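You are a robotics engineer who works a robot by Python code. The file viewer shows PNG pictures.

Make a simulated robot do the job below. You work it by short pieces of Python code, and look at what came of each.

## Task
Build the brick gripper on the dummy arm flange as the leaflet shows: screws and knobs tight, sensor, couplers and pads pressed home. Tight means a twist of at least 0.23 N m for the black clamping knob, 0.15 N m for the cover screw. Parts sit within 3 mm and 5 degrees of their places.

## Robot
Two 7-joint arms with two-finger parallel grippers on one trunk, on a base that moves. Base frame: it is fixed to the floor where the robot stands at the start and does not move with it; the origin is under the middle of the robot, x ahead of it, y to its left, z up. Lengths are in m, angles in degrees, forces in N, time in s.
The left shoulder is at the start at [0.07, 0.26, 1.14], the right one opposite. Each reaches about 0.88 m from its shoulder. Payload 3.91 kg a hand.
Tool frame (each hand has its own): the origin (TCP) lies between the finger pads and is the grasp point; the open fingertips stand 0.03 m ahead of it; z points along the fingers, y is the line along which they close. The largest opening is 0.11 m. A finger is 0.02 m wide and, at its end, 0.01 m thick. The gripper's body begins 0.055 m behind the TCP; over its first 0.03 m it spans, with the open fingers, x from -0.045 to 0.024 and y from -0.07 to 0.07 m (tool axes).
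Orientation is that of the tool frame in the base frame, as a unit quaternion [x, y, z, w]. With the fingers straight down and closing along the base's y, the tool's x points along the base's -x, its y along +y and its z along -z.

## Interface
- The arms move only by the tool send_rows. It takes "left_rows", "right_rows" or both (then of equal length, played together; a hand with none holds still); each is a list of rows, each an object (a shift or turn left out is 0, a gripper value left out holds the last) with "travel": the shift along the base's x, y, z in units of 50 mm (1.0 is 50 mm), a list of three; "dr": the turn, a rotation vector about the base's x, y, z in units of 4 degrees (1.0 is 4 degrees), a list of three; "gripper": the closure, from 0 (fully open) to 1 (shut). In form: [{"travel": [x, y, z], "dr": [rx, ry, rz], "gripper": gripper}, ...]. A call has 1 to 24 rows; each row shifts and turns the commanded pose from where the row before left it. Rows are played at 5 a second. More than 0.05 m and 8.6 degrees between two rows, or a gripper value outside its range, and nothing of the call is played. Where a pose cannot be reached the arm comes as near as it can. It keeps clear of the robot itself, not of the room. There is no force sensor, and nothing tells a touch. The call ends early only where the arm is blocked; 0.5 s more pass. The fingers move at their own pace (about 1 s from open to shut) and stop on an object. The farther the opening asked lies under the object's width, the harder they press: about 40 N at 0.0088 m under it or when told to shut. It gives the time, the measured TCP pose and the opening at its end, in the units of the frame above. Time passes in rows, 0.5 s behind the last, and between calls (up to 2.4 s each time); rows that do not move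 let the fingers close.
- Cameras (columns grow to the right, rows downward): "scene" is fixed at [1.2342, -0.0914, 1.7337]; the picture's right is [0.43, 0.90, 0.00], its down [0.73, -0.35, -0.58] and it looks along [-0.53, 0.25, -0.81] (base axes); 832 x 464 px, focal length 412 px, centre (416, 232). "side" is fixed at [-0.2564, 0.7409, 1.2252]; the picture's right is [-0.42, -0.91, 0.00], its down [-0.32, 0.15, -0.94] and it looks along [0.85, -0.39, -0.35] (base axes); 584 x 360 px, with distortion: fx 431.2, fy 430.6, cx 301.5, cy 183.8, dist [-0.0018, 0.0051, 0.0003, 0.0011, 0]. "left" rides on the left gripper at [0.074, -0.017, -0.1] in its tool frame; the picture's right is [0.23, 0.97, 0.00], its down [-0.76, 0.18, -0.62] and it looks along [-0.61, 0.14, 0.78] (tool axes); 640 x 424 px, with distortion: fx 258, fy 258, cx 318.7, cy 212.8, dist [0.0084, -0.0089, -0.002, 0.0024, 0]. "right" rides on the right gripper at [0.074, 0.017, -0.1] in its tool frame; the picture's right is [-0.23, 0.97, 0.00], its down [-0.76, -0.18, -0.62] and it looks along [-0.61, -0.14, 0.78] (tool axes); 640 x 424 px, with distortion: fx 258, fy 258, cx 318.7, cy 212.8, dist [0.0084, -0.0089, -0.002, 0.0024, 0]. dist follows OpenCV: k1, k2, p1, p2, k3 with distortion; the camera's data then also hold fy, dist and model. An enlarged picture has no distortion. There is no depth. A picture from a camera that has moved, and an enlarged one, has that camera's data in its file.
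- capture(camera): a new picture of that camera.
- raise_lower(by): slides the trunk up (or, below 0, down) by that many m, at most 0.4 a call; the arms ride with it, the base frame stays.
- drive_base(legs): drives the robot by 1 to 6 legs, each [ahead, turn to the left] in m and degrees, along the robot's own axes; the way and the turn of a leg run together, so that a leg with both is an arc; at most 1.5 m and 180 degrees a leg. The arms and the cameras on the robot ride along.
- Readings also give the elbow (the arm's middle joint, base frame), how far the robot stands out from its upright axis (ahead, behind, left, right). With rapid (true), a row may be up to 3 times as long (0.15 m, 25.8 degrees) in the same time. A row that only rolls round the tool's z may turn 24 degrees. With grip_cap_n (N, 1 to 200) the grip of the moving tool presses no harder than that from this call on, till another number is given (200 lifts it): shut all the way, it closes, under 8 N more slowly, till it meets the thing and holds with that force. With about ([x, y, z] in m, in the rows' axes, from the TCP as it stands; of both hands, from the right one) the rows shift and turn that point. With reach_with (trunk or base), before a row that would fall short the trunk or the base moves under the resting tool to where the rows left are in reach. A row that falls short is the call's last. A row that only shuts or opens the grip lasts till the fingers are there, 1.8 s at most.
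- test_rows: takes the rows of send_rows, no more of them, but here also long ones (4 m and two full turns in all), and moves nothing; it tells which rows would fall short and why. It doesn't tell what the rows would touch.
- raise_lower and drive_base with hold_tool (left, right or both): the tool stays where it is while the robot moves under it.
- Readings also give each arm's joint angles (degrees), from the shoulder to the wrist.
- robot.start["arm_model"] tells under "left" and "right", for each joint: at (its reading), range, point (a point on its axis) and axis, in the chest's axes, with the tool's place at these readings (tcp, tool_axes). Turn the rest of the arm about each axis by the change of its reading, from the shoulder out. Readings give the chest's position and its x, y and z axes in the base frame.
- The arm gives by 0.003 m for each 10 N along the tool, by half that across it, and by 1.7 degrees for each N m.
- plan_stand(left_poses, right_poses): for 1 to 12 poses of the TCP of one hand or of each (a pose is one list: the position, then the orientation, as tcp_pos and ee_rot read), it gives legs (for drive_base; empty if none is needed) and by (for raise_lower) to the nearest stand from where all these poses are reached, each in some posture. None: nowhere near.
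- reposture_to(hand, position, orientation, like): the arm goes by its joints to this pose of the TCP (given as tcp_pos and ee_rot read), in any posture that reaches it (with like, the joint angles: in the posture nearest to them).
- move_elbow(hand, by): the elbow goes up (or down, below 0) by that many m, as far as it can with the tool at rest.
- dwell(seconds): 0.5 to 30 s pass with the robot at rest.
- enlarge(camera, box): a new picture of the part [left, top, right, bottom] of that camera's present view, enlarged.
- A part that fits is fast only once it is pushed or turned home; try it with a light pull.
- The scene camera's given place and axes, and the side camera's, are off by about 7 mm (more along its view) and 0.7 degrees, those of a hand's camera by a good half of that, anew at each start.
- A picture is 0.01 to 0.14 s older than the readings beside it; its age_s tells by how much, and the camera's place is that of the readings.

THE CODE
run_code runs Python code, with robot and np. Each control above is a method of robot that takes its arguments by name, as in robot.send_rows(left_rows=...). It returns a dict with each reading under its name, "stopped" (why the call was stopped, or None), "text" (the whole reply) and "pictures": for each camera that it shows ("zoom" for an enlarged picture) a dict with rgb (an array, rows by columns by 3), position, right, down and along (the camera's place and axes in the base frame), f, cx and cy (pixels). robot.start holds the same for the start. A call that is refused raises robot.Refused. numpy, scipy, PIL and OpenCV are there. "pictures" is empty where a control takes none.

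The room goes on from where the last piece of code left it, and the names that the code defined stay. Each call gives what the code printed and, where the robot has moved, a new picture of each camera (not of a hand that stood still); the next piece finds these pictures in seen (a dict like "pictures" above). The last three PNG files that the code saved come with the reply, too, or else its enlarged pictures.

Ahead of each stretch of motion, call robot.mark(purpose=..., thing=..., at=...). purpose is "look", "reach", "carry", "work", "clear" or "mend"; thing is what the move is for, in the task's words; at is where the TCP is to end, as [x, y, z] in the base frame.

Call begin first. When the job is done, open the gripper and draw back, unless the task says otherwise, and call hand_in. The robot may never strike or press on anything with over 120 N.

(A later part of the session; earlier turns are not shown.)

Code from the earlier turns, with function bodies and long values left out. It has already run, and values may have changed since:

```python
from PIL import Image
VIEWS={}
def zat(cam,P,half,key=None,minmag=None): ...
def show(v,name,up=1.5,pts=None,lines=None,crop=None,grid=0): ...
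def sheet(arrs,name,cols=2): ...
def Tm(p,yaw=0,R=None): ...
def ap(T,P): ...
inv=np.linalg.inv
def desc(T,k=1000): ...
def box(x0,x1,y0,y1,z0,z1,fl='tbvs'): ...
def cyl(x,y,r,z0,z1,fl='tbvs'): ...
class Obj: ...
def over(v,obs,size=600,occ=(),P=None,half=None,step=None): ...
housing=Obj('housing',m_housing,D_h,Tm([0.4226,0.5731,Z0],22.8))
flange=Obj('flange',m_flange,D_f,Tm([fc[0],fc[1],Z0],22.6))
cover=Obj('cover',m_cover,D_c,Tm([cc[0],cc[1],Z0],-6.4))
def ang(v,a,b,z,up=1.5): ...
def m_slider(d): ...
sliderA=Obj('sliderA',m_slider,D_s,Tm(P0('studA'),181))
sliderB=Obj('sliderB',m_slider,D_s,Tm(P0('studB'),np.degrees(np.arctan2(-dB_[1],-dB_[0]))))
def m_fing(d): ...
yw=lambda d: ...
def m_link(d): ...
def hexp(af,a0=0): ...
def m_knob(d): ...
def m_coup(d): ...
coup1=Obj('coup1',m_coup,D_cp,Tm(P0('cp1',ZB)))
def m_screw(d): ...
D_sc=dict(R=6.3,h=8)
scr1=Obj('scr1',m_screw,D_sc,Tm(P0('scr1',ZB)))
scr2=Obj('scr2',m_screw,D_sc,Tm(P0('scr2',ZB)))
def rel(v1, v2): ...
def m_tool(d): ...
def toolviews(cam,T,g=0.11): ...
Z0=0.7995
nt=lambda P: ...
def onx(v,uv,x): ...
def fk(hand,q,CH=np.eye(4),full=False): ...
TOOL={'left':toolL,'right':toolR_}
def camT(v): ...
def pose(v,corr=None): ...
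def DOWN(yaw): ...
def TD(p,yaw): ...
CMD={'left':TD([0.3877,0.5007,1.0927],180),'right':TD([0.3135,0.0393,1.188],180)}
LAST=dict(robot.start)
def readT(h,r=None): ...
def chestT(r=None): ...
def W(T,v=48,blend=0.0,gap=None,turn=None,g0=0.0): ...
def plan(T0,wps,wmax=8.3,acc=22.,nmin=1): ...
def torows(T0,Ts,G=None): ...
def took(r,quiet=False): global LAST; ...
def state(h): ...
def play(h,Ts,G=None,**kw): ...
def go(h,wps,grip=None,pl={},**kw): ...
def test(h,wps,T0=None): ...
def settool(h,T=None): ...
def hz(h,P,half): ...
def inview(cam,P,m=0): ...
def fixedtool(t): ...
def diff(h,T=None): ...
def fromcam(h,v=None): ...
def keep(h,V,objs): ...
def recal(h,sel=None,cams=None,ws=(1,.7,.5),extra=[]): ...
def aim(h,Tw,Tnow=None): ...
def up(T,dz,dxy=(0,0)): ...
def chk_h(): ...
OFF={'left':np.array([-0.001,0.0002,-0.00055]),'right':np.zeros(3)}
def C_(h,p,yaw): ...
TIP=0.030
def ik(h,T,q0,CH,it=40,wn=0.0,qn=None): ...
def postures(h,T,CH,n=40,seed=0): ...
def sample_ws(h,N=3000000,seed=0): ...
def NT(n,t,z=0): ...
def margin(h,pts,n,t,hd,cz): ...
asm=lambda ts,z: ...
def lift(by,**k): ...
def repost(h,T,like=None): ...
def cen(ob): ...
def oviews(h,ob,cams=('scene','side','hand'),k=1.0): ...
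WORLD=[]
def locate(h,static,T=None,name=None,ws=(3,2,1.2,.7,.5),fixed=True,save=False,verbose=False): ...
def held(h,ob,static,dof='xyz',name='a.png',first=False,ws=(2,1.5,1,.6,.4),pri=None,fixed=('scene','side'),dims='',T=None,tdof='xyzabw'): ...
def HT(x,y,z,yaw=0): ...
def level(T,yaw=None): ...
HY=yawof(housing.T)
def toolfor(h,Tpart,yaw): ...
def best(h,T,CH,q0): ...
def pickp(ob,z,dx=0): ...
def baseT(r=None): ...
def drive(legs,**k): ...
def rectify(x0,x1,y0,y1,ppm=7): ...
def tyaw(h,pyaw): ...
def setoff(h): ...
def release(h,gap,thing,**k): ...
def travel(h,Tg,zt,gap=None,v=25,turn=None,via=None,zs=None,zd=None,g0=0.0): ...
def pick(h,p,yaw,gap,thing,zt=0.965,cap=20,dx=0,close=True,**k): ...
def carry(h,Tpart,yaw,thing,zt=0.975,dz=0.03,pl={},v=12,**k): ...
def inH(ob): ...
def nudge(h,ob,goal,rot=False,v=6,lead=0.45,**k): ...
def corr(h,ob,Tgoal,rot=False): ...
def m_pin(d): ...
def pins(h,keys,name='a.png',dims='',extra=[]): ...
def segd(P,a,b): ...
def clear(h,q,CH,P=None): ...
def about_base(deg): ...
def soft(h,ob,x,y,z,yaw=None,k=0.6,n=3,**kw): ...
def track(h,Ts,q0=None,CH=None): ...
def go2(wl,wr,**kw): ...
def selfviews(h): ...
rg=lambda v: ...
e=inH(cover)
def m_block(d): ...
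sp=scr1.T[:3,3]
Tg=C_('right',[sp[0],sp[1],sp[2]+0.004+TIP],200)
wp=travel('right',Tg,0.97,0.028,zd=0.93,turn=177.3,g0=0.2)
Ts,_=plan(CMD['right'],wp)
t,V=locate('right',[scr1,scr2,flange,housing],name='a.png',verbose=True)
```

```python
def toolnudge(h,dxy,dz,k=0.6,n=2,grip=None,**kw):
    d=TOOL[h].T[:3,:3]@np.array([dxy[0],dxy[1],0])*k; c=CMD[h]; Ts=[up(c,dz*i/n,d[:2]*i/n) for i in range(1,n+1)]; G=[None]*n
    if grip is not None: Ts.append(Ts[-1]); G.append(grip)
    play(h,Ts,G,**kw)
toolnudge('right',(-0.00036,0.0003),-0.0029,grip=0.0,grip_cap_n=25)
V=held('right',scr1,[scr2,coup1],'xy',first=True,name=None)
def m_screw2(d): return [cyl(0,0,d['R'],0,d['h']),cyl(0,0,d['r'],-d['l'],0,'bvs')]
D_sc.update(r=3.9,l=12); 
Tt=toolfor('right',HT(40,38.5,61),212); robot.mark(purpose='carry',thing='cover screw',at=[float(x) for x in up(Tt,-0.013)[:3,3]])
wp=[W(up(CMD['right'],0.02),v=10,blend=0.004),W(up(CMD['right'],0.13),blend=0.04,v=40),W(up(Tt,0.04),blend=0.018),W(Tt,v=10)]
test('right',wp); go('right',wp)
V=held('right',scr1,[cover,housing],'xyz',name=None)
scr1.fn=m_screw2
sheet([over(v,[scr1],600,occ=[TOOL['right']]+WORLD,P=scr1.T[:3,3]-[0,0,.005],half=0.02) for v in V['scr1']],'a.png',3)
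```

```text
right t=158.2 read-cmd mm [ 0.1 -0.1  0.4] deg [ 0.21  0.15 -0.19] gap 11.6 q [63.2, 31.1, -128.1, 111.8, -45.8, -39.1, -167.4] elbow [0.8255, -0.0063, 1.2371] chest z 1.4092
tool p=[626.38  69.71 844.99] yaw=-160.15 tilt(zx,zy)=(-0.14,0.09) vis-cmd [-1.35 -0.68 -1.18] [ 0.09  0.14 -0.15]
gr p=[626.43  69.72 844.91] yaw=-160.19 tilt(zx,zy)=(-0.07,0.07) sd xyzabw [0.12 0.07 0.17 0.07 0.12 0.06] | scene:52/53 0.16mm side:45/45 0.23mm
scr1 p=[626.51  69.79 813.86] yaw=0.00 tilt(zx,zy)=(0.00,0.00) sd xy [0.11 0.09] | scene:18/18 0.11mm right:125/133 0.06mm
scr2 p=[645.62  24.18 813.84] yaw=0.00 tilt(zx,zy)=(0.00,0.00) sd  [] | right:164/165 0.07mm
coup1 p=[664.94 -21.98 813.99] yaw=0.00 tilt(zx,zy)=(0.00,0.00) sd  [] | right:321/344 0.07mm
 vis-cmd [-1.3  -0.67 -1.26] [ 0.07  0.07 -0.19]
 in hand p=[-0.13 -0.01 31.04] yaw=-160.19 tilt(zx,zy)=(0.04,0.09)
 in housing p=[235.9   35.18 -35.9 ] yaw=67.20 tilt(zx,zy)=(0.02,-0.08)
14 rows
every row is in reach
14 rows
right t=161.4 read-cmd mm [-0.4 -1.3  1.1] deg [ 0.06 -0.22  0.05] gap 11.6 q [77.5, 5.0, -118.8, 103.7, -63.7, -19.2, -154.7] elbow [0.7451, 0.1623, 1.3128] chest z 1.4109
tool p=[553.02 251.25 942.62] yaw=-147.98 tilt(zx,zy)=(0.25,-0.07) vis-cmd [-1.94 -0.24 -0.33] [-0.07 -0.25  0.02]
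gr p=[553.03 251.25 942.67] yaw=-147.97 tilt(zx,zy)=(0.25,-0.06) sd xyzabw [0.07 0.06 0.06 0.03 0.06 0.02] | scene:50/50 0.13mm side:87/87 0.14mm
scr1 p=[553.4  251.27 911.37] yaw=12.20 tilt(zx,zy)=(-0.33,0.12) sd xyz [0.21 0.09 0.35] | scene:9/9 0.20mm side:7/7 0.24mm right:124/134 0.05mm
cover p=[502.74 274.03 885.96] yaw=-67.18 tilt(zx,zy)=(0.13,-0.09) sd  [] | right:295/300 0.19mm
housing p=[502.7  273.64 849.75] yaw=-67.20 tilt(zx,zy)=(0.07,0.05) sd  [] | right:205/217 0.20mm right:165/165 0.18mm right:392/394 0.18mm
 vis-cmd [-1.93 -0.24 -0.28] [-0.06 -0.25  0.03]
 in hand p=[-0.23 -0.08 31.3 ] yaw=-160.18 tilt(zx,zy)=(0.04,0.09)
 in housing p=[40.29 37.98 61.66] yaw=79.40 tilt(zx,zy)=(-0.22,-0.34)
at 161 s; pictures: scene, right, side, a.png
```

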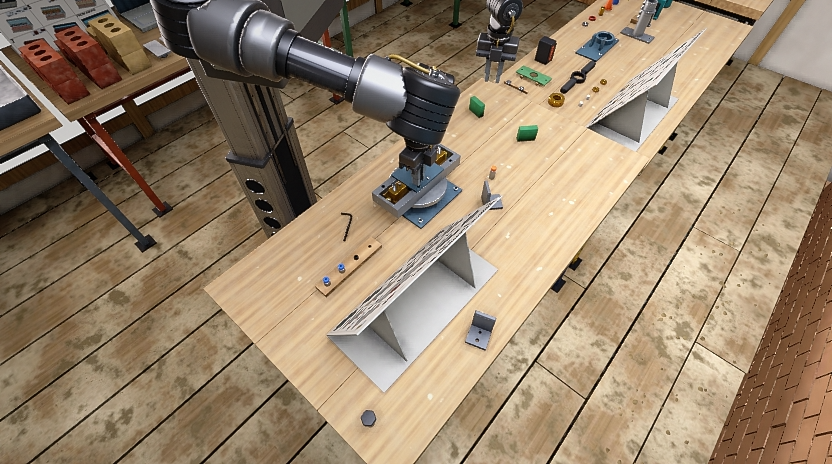

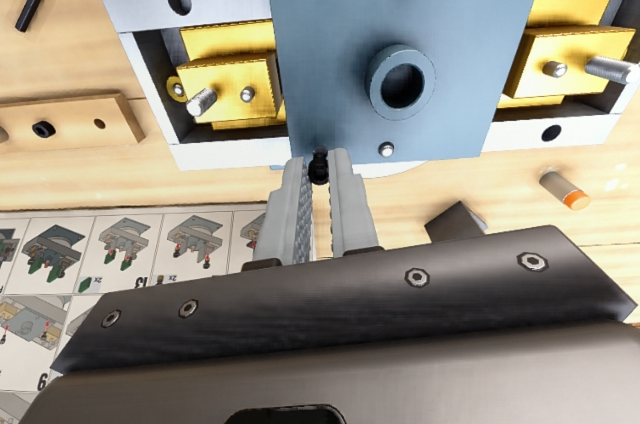

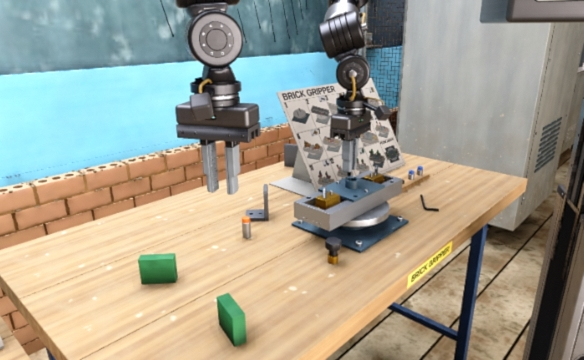

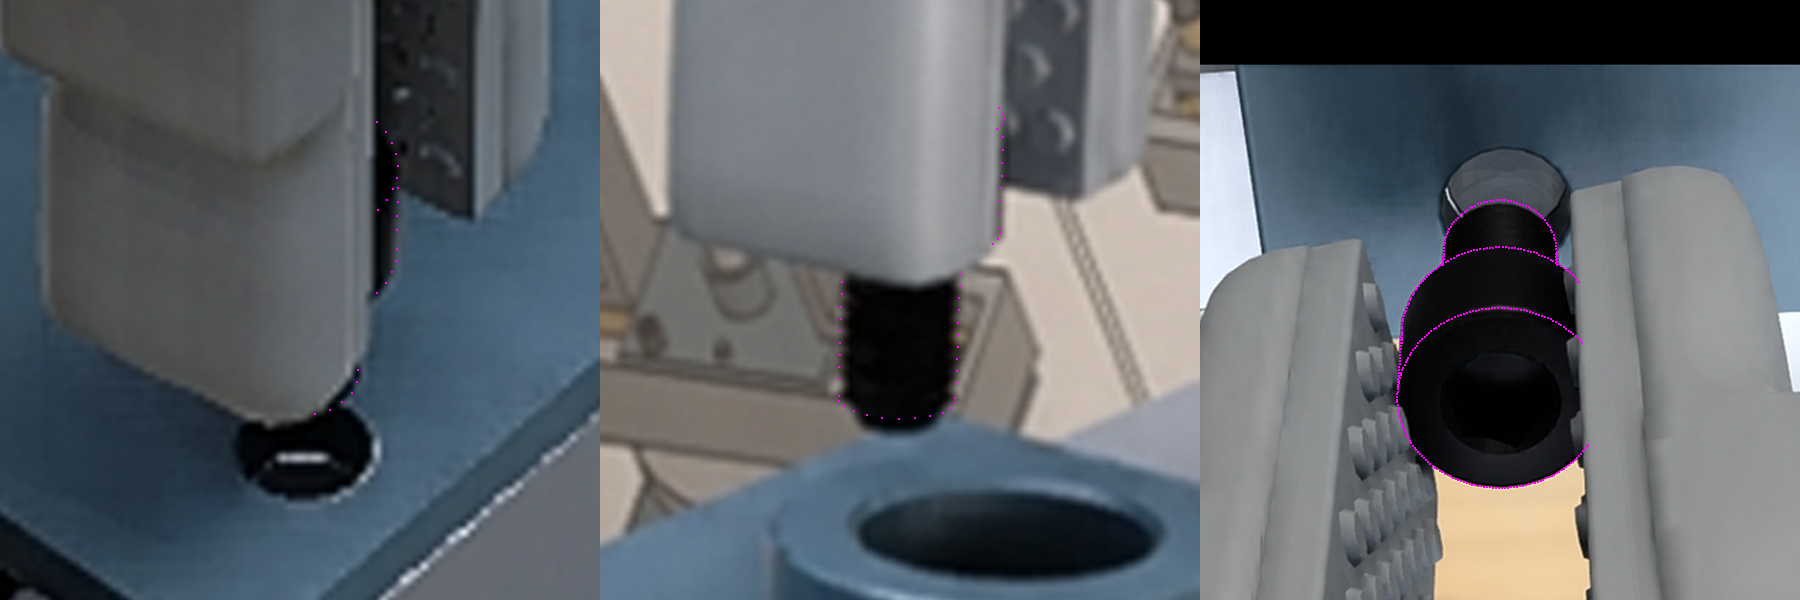

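```python
D_sc.update(l=12.3); scr2.fn=m_screw2
soft('right',scr1,40,38.5,47.5,k=0.6,n=5)
V=held('right',scr1,[cover,housing],'xyz')
```

```text
right t=162.8 read-cmd mm [-0.5 -0.8  1.2] deg [ 0.17 -0.19  0.05] gap 11.6 q [76.1, 4.9, -119.5, 101.5, -62.4, -19.8, -156.7] elbow [0.7449, 0.1618, 1.3071] chest z 1.4118
tool p=[553.49 251.79 929.88] yaw=-147.97 tilt(zx,zy)=(0.33,0.00) vis-cmd [-1.67  0.04  1.09] [ 0.   -0.33  0.03]
gr p=[553.5  251.79 929.91] yaw=-147.95 tilt(zx,zy)=(0.34,0.01) sd xyzabw [0.06 0.06 0.06 0.03 0.06 0.02] | scene:48/48 0.15mm side:85/86 0.18mm
scr1 p=[553.3  251.73 899.03] yaw=12.21 tilt(zx,zy)=(-0.42,0.05) sd xyz [0.23 0.09 0.39] | scene:7/7 0.22mm side:8/8 0.25mm right:108/133 0.03mm
cover p=[502.74 274.03 885.96] yaw=-67.18 tilt(zx,zy)=(0.13,-0.09) sd  [] | right:283/285 0.23mm
housing p=[502.7  273.64 849.75] yaw=-67.20 tilt(zx,zy)=(0.07,0.05) sd  [] | right:187/188 0.20mm right:167/167 0.17mm right:383/384 0.19mm
 vis-cmd [-1.67  0.04  1.12] [ 0.01 -0.34  0.05]
 in hand p=[ 0.36  0.14 30.87] yaw=-160.16 tilt(zx,zy)=(0.03,0.09)
 in housing p=[39.82 38.07 49.33] yaw=79.41 tilt(zx,zy)=(-0.19,-0.45)
at 163 s; pictures: scene, right, side, a.png
```

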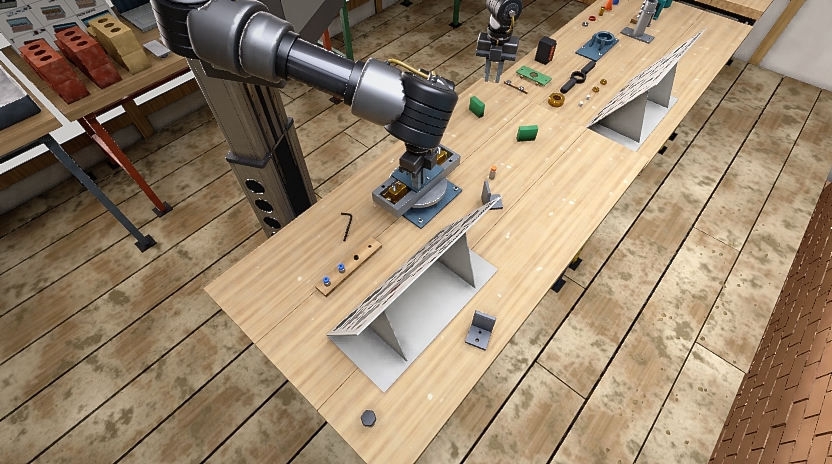

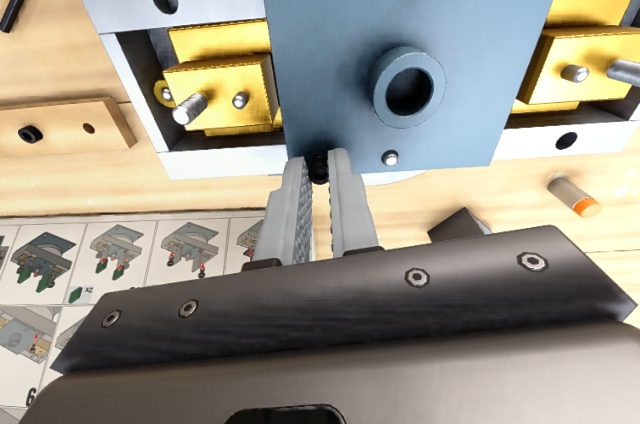

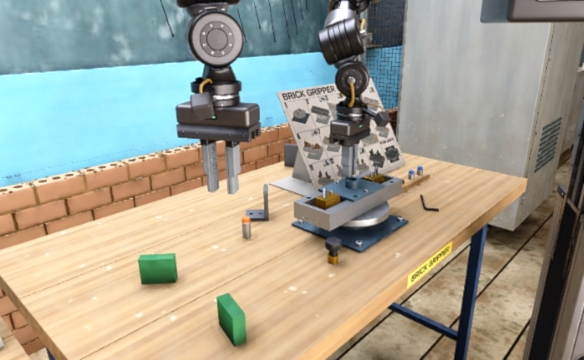

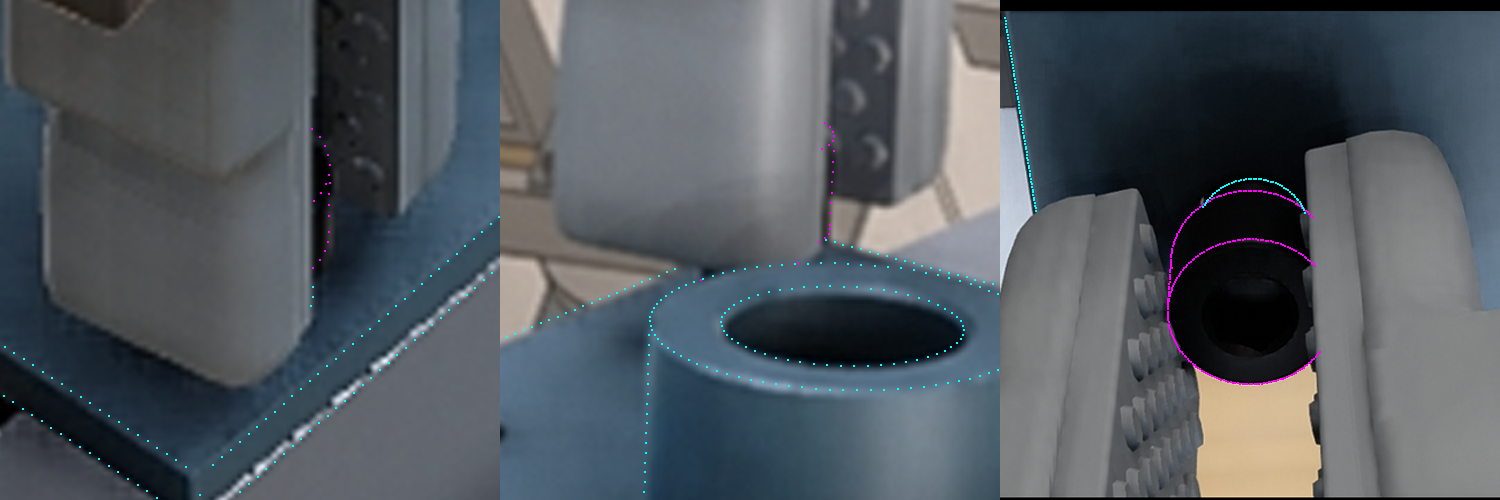

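```python
import inspect
state('right'); state('left')
print(LAST['text'][:1500])
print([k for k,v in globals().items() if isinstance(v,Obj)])
print([o.name for o in WORLD])
a=robot.capture(camera='scene')['pictures']['scene']['rgb']; Image.fromarray(a).resize((1664,928),Image.BICUBIC).save('s.png')
P=ap(scr1.T,(0,0,0.012))
sheet([show(zat('scene',P,0.06),None,1),show(zat('side',P,0.06),None,1),show(hz('right',P,0.04),None,1)],'a.png',2)
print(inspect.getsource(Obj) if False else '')
print(scr1.__dict__.keys())
```

```text
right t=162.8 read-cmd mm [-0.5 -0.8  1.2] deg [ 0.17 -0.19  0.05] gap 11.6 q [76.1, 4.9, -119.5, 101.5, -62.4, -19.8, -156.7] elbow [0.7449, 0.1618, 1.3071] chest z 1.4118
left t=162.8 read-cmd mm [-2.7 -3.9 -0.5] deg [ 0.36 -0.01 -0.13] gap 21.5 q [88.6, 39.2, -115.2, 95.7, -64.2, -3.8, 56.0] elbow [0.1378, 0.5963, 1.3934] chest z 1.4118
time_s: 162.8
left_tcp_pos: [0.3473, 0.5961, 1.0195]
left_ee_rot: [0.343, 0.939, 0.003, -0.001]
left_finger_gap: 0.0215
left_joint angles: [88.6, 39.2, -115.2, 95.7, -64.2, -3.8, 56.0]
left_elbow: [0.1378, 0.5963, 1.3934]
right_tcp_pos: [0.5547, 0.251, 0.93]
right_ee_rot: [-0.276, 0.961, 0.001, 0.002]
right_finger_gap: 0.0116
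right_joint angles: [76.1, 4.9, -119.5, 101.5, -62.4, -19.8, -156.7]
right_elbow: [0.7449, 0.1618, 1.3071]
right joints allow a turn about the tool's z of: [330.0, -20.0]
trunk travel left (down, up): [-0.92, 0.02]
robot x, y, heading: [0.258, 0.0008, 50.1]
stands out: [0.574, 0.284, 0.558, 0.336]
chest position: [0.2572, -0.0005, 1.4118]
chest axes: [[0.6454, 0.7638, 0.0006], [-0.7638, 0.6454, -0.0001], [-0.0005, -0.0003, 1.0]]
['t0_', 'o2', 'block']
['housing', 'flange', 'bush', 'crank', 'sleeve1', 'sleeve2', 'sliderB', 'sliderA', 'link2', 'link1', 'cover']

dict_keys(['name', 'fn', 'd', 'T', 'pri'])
at 163 s; pictures: s.png, a.png
```

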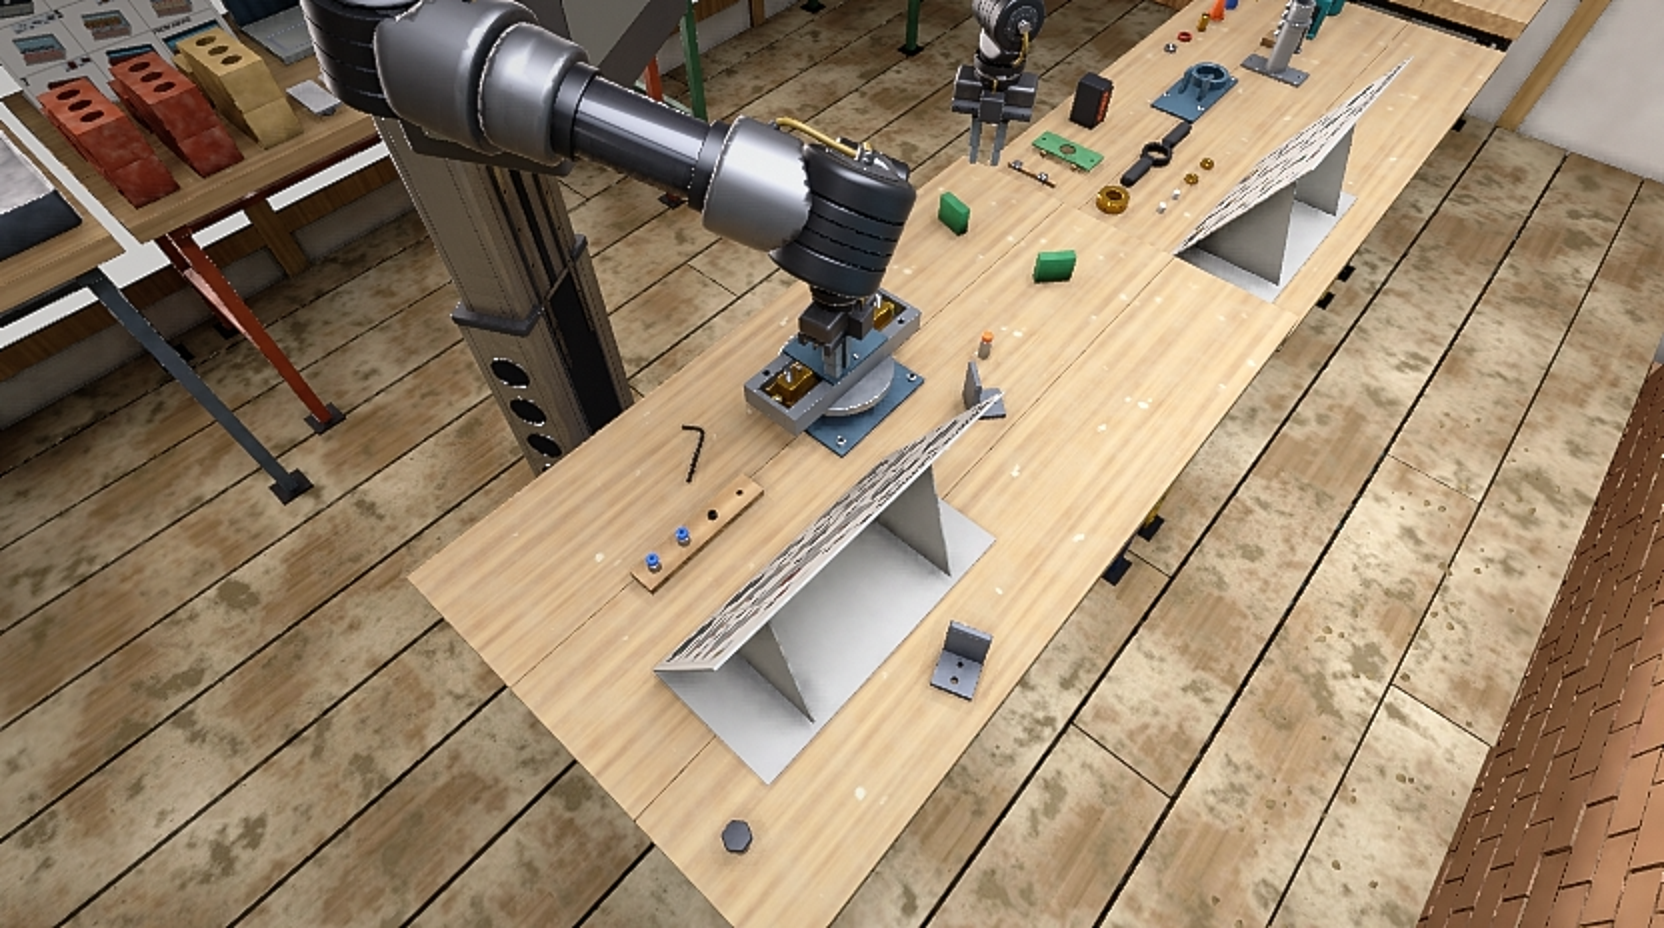

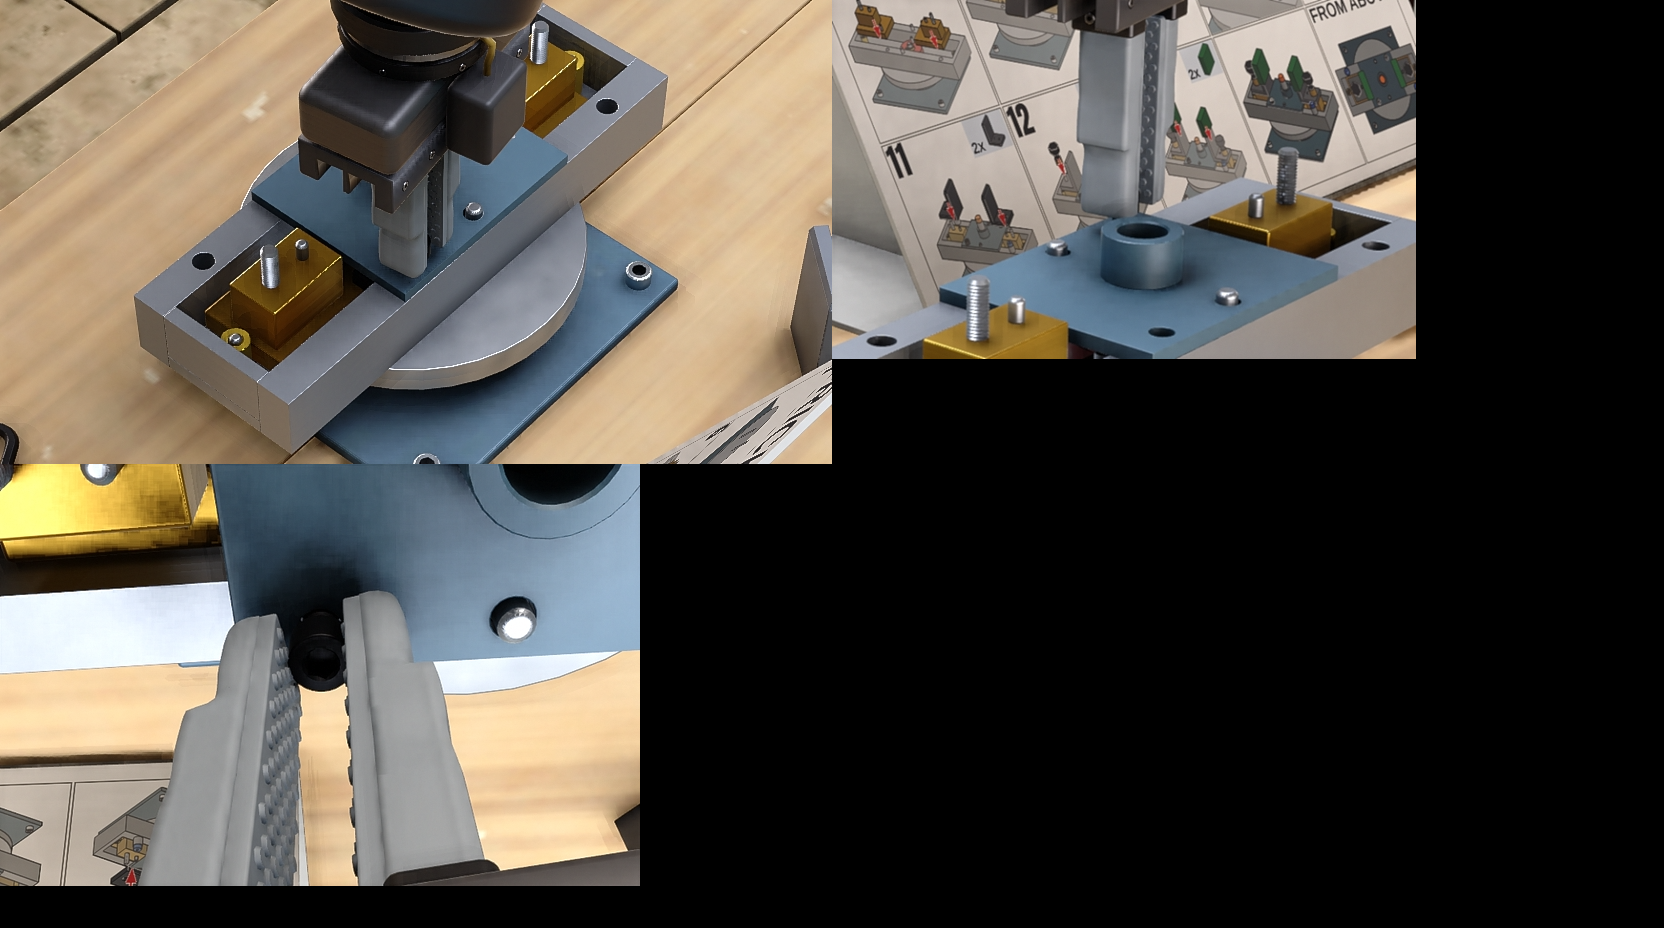

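```python
a=robot.capture(camera='side')['pictures']['side']['rgb']; Image.fromarray(a).resize((1752,1080),Image.BICUBIC).save('s.png')
print(list(VIEWS.keys()))
import os; print(sorted(os.listdir('.')))
```

```text
['sA', 'sB', 'sC', 'sD', 'sE', 'lA', 'lB', 'lC', 'dB', 'dC', 'rA', 'rB', 'sLT', 'dLT', 'sRT', 'slAscene', 'slAside', 'slAleft', 'pad2scene', 'pad2side', 'pad2left', 'kn1scene', 'kn1side', 'kn1right', 'f1scene', 'f1side', 'f1left', 'blkscene', 'blkside', 'blkright']
['.link', '.mark', '.new', '.shown', 'a.png', 'b.png', 'c.png', 'lib.py', 'now.json', 'pics', 'printed.txt', 's.png']
at 163 s; pictures: s.png
```

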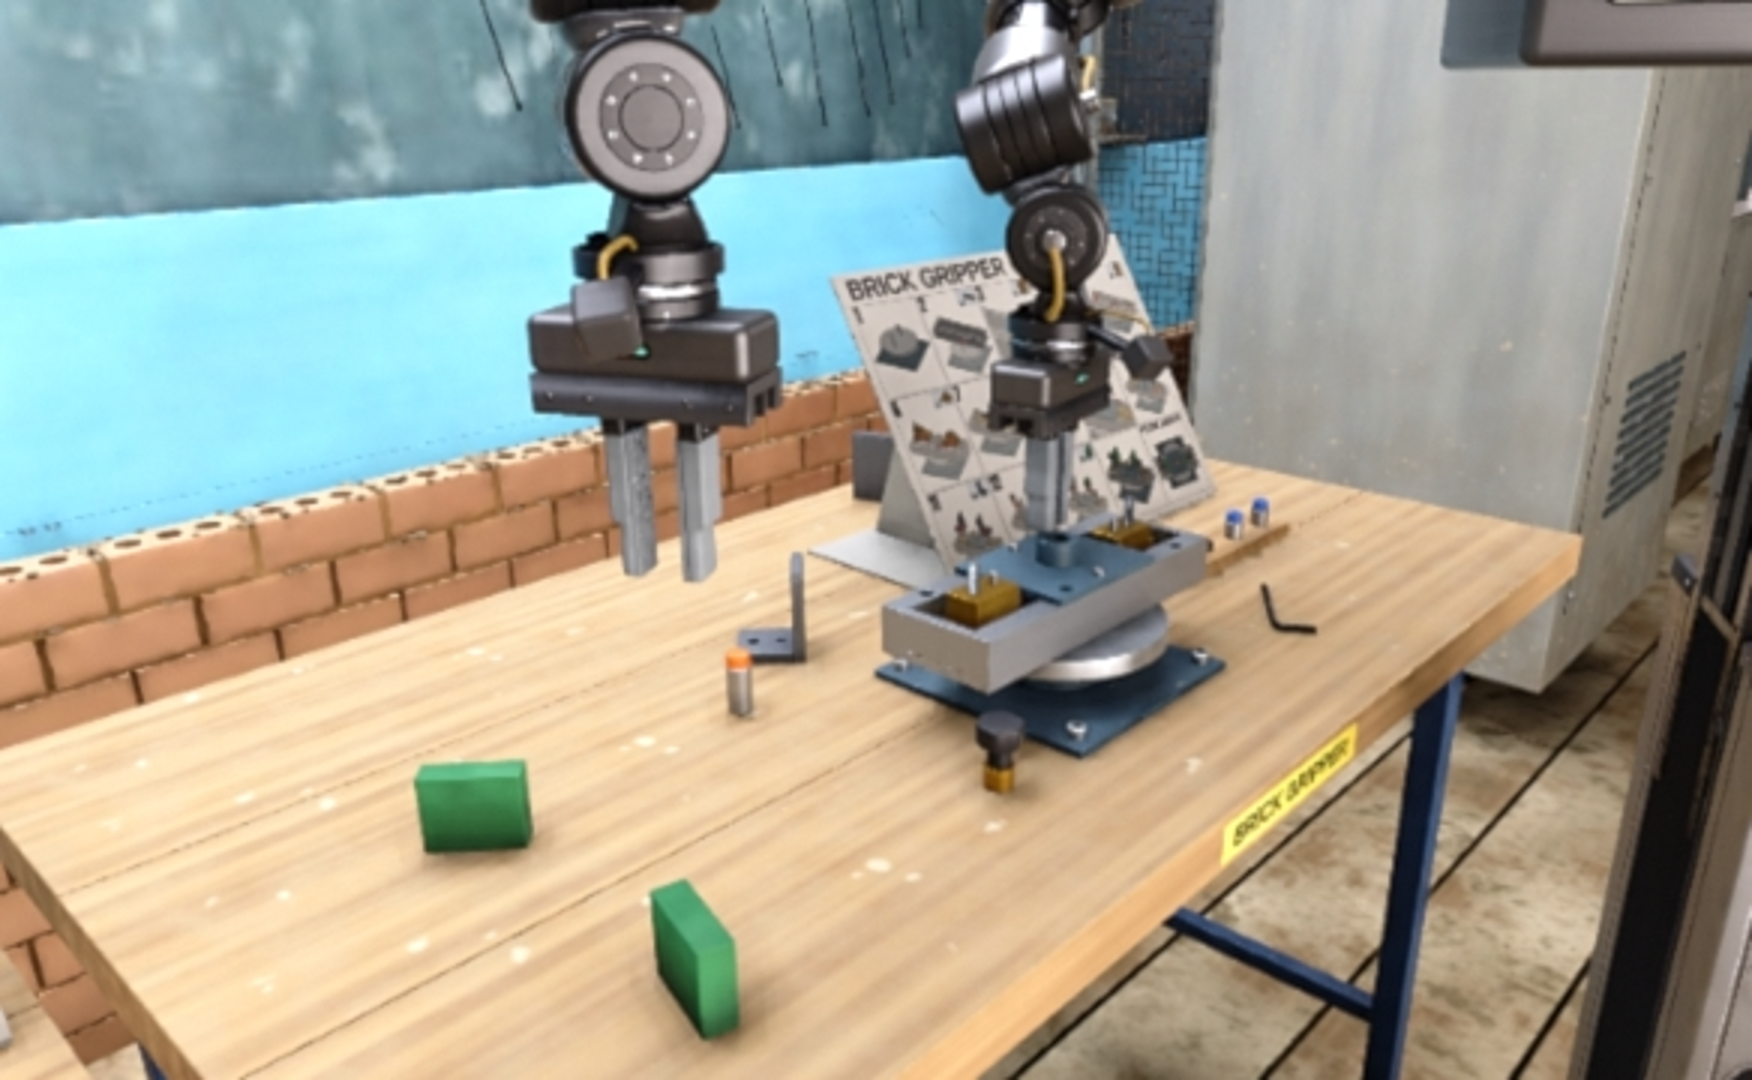

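```python
def rollTs(T0,deg,dz=0,step=22,ease=True):
    n=int(np.ceil(abs(deg)/step))+(1 if ease else 0); w=np.ones(n)
    if ease and n>2: w[0]=w[-1]=0.5
    u=np.cumsum(w)/w.sum()
    return [Tm(T0[:3,3]+[0,0,dz*x],R=Tm([0,0,0],deg*x)[:3,:3]@T0[:3,:3]) for x in u]
def roll(h,deg,dz=0,step=22,G=None,**k):
    Ts=rollTs(CMD[h],deg,dz,step); return play(h,Ts,G,**k)
print(desc(CMD['right']), CMD['right'][:3,2])
robot.mark(purpose='work',thing='cover screw',at=[float(x) for x in CMD['right'][:3,3]])
try:
    roll('right',-160,-0.0005)
except robot.Refused as e:
    print('refused',e)
```

```text
p=[555.16 251.76 928.78] yaw=-148.00 tilt(zx,zy)=(-0.00,-0.00) [-0. -0. -1.]
right t=165.0 read-cmd mm [ 0.9 -1.2  0.7] deg [-0.1  -0.05  0.21] gap 11.6 q [69.9, 8.0, -109.3, 100.3, -71.7, -23.5, -0.5] elbow [0.7487, 0.1398, 1.2696] chest z 1.41
at 165 s; pictures: scene, right, side
```

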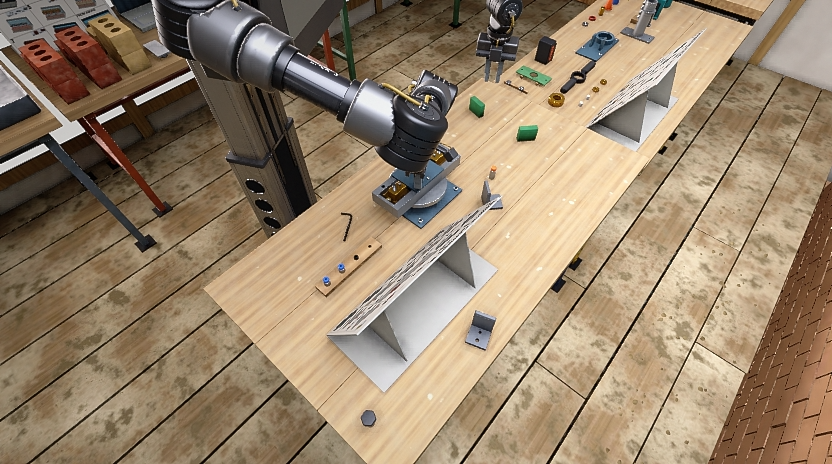

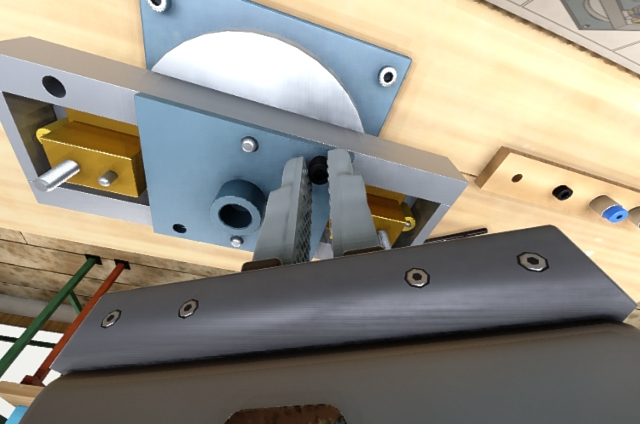

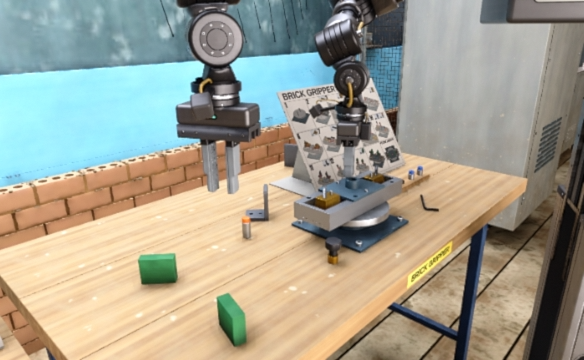

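```python
V=held('right',scr1,[housing,cover],dof='xyz',name='a.png')
print(LAST['right_tcp_pos'])
```

```text
tool p=[554.05 252.26 929.15] yaw=52.31 tilt(zx,zy)=(-0.05,-0.15) vis-cmd [-1.11  0.5   0.86] [-0.15  0.05  0.31]
gr p=[554.   252.36 929.21] yaw=52.32 tilt(zx,zy)=(-0.02,-0.18) sd xyzabw [0.04 0.08 0.06 0.03 0.04 0.02] | scene:24/34 0.33mm side:52/53 0.40mm
scr1 p=[553.73 252.05 897.26] yaw=-147.53 tilt(zx,zy)=(0.14,0.12) sd xyz [0.37 0.29 0.79] | right:121/132 0.08mm
housing p=[502.7  273.64 849.75] yaw=-67.20 tilt(zx,zy)=(0.07,0.05) sd  [] | right:546/552 0.13mm right:293/294 0.09mm right:364/365 0.06mm
cover p=[502.74 274.03 885.96] yaw=-67.18 tilt(zx,zy)=(0.13,-0.09) sd  [] | right:403/416 0.22mm
 vis-cmd [-1.17  0.6   0.92] [-0.18  0.02  0.32]
 in hand p=[-0.33 -0.07 31.95] yaw=-160.15 tilt(zx,zy)=(0.03,0.13)
 in housing p=[39.7  38.6  47.55] yaw=-80.33 tilt(zx,zy)=(-0.04,0.09)
[0.5561, 0.2506, 0.929]
at 165 s; pictures: a.png
```

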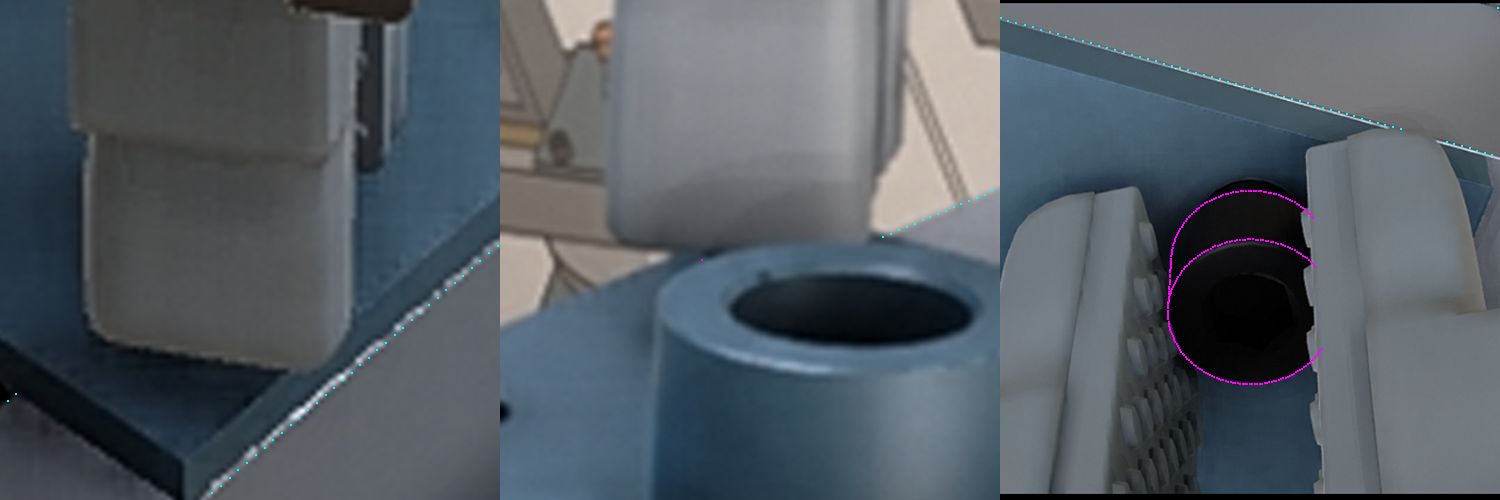

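```python
roll('right',-160,-0.001)
V=held('right',scr1,[housing,cover],dof='xyz',name='a.png')
print(LAST['right_tcp_pos'],LAST["right joints allow a turn about the tool's z of"])
```

```text
right t=167.3 read-cmd mm [ 0.  -0.2  1.5] deg [-0.19 -0.13  0.02] gap 11.6 q [68.9, 8.2, -108.1, 99.8, -72.9, -24.2, 159.1] elbow [0.747, 0.1375, 1.2658] chest z 1.4112
tool p=[553.68 251.74 928.8 ] yaw=-107.93 tilt(zx,zy)=(0.23,-0.22) vis-cmd [-1.48 -0.01  1.51] [-0.22 -0.23  0.07]
gr p=[553.68 251.74 928.85] yaw=-107.92 tilt(zx,zy)=(0.26,-0.21) sd xyzabw [0.08 0.06 0.08 0.06 0.08 0.02] | scene:14/35 0.29mm side:51/53 0.13mm
scr1 p=[553.63 251.45 897.85] yaw=52.23 tilt(zx,zy)=(-0.36,0.24) sd xyz [0.4  0.56 1.08] | right:101/132 0.04mm
housing p=[502.7  273.64 849.75] yaw=-67.20 tilt(zx,zy)=(0.07,0.05) sd  [] | right:231/231 0.13mm right:126/126 0.13mm right:183/187 0.32mm
cover p=[502.74 274.03 885.96] yaw=-67.18 tilt(zx,zy)=(0.13,-0.09) sd  [] | right:420/441 0.18mm
 vis-cmd [-1.48 -0.02  1.56] [-0.21 -0.26  0.08]
 in hand p=[ 0.22  0.12 31.  ] yaw=-160.14 tilt(zx,zy)=(0.01,0.11)
 in housing p=[40.21 38.28 48.15] yaw=119.42 tilt(zx,zy)=(-0.34,-0.33)
[0.5552, 0.2516, 0.9288] [10.0, -340.0]
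at 167 s; pictures: scene, right, side, a.png
```

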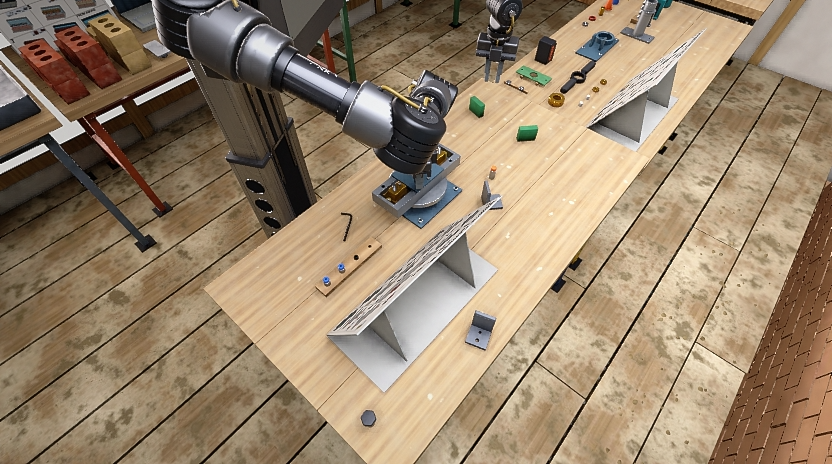

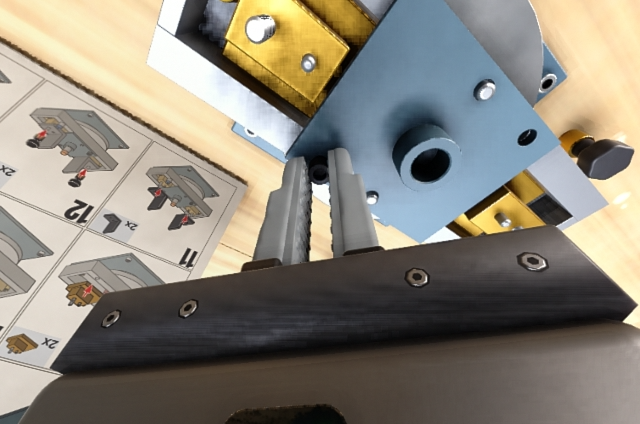

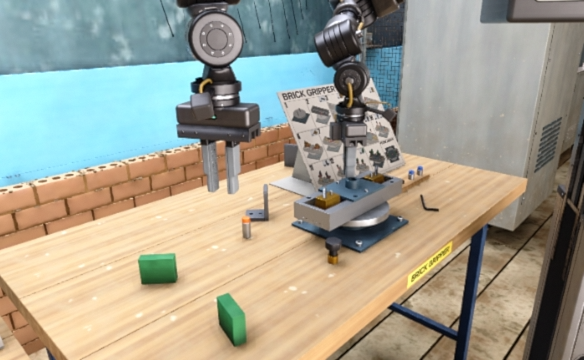

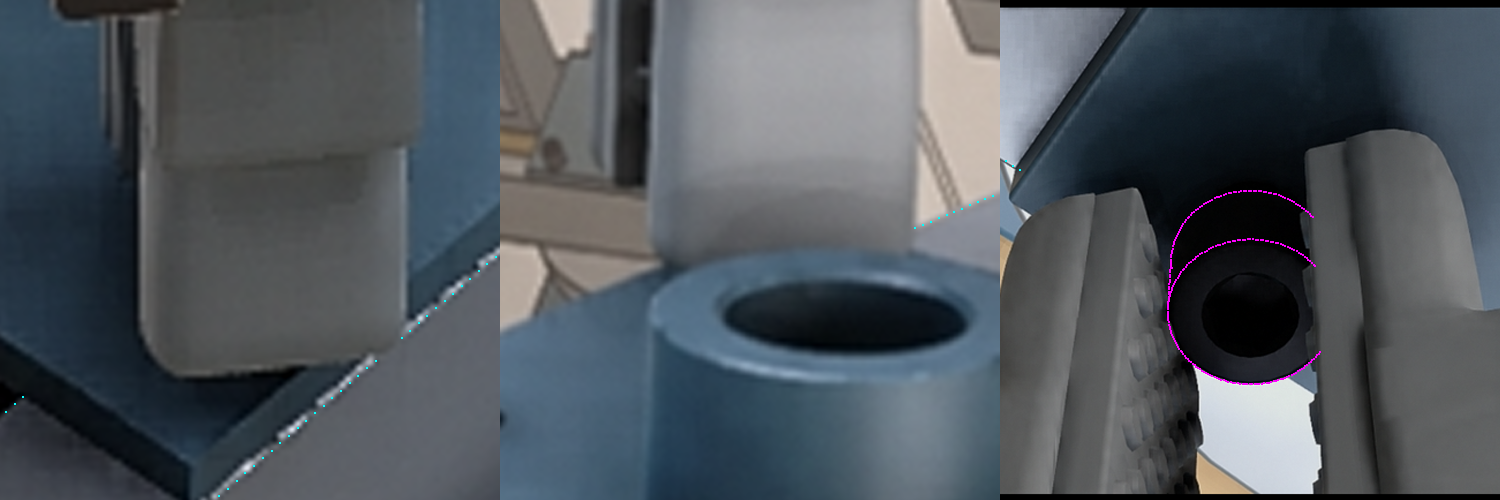

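```python
def regrip(h,deg,dz,gap=0.021,step=23.5,dxy=(0,0),**k):
    T0=CMD[h]; Ts=rollTs(T0,deg,dz,step); n=len(Ts)
    Ts=[up(T,0,np.array(dxy)*(i+1)/n) for i,T in enumerate(Ts)]
    return play(h,[T0]+Ts+[Ts[-1]],[gap]+[None]*len(Ts)+[0.0],**k)
robot.mark(purpose='work',thing='cover screw',at=[float(x) for x in CMD['right'][:3,3]])
regrip('right',322,0.0018)
V=held('right',scr1,[housing,cover],dof='xyz',name='b.png')
roll('right',-326,-0.0018,step=23.5)
V=held('right',scr1,[housing,cover],dof='xyz',name='a.png')
print(LAST['right_tcp_pos'],LAST["right joints allow a turn about the tool's z of"])
```

```text
right t=172.0 read-cmd mm [-0.3 -0.4 -0.6] deg [-0.11 -0.03 -0.17] gap 12.3 q [81.9, 0.8, -129.5, 102.5, -52.4, -16.0, -154.8] elbow [0.7271, 0.1827, 1.3405] chest z 1.4112
tool p=[553.45 251.78 928.31] yaw=-146.20 tilt(zx,zy)=(-0.05,-0.21) vis-cmd [-1.72  0.02 -0.77] [-0.21  0.04 -0.2 ]
gr p=[553.5  251.8  928.35] yaw=-146.19 tilt(zx,zy)=(-0.11,-0.24) sd xyzabw [0.06 0.06 0.06 0.03 0.06 0.02] | scene:47/47 0.16mm side:85/85 0.24mm
scr1 p=[553.03 251.61 898.4 ] yaw=13.95 tilt(zx,zy)=(-0.02,0.30) sd xyz [0.25 0.11 0.44] | scene:7/7 0.74mm side:7/7 0.27mm right:119/140 0.04mm
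housing p=[502.7  273.64 849.75] yaw=-67.20 tilt(zx,zy)=(0.07,0.05) sd  [] | right:225/228 0.18mm right:171/171 0.19mm right:381/381 0.18mm
cover p=[502.74 274.03 885.96] yaw=-67.18 tilt(zx,zy)=(0.13,-0.09) sd  [] | right:280/284 0.21mm
 vis-cmd [-1.66  0.05 -0.73] [-0.24  0.11 -0.19]
 in hand p=[ 0.38  0.17 29.95] yaw=-160.14 tilt(zx,zy)=(0.08,0.12)
 in housing p=[39.83 37.79 48.69] yaw=81.14 tilt(zx,zy)=(-0.27,0.01)
right t=175.4 read-cmd mm [ 1.4 -0.5  0.6] deg [ 0.29 -0.22 -0.17] gap 12.1 q [68.6, 8.3, -108.0, 100.0, -72.8, -24.7, 163.2] elbow [0.7451, 0.1344, 1.261] chest z 1.4112
tool p=[553.54 251.58 927.38] yaw=-112.07 tilt(zx,zy)=(0.28,0.02) vis-cmd [-1.62 -0.17  0.1 ] [ 0.02 -0.28 -0.07]
gr p=[553.54 251.59 927.43] yaw=-112.07 tilt(zx,zy)=(0.29,0.01) sd xyzabw [0.07 0.05 0.08 0.05 0.07 0.02] | scene:11/32 0.55mm side:53/53 0.13mm
scr1 p=[553.19 251.   897.61] yaw=48.06 tilt(zx,zy)=(-0.42,-0.05) sd xyz [0.44 0.55 1.09] | right:89/139 0.03mm
housing p=[502.7  273.64 849.75] yaw=-67.20 tilt(zx,zy)=(0.07,0.05) sd  [] | right:271/273 0.14mm right:114/115 0.21mm right:211/216 0.30mm
cover p=[502.74 274.03 885.96] yaw=-67.18 tilt(zx,zy)=(0.13,-0.09) sd  [] | right:428/439 0.20mm
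 vis-cmd [-1.62 -0.17  0.15] [ 0.01 -0.29 -0.07]
 in hand p=[ 0.74  0.24 29.82] yaw=-160.13 tilt(zx,zy)=(0.09,0.11)
 in housing p=[40.46 37.7  47.9 ] yaw=115.26 tilt(zx,zy)=(-0.11,-0.49)
[0.5566, 0.2513, 0.9279] [10.0, -350.0]
at 175 s; pictures: scene, right, side, b.png, a.png
```

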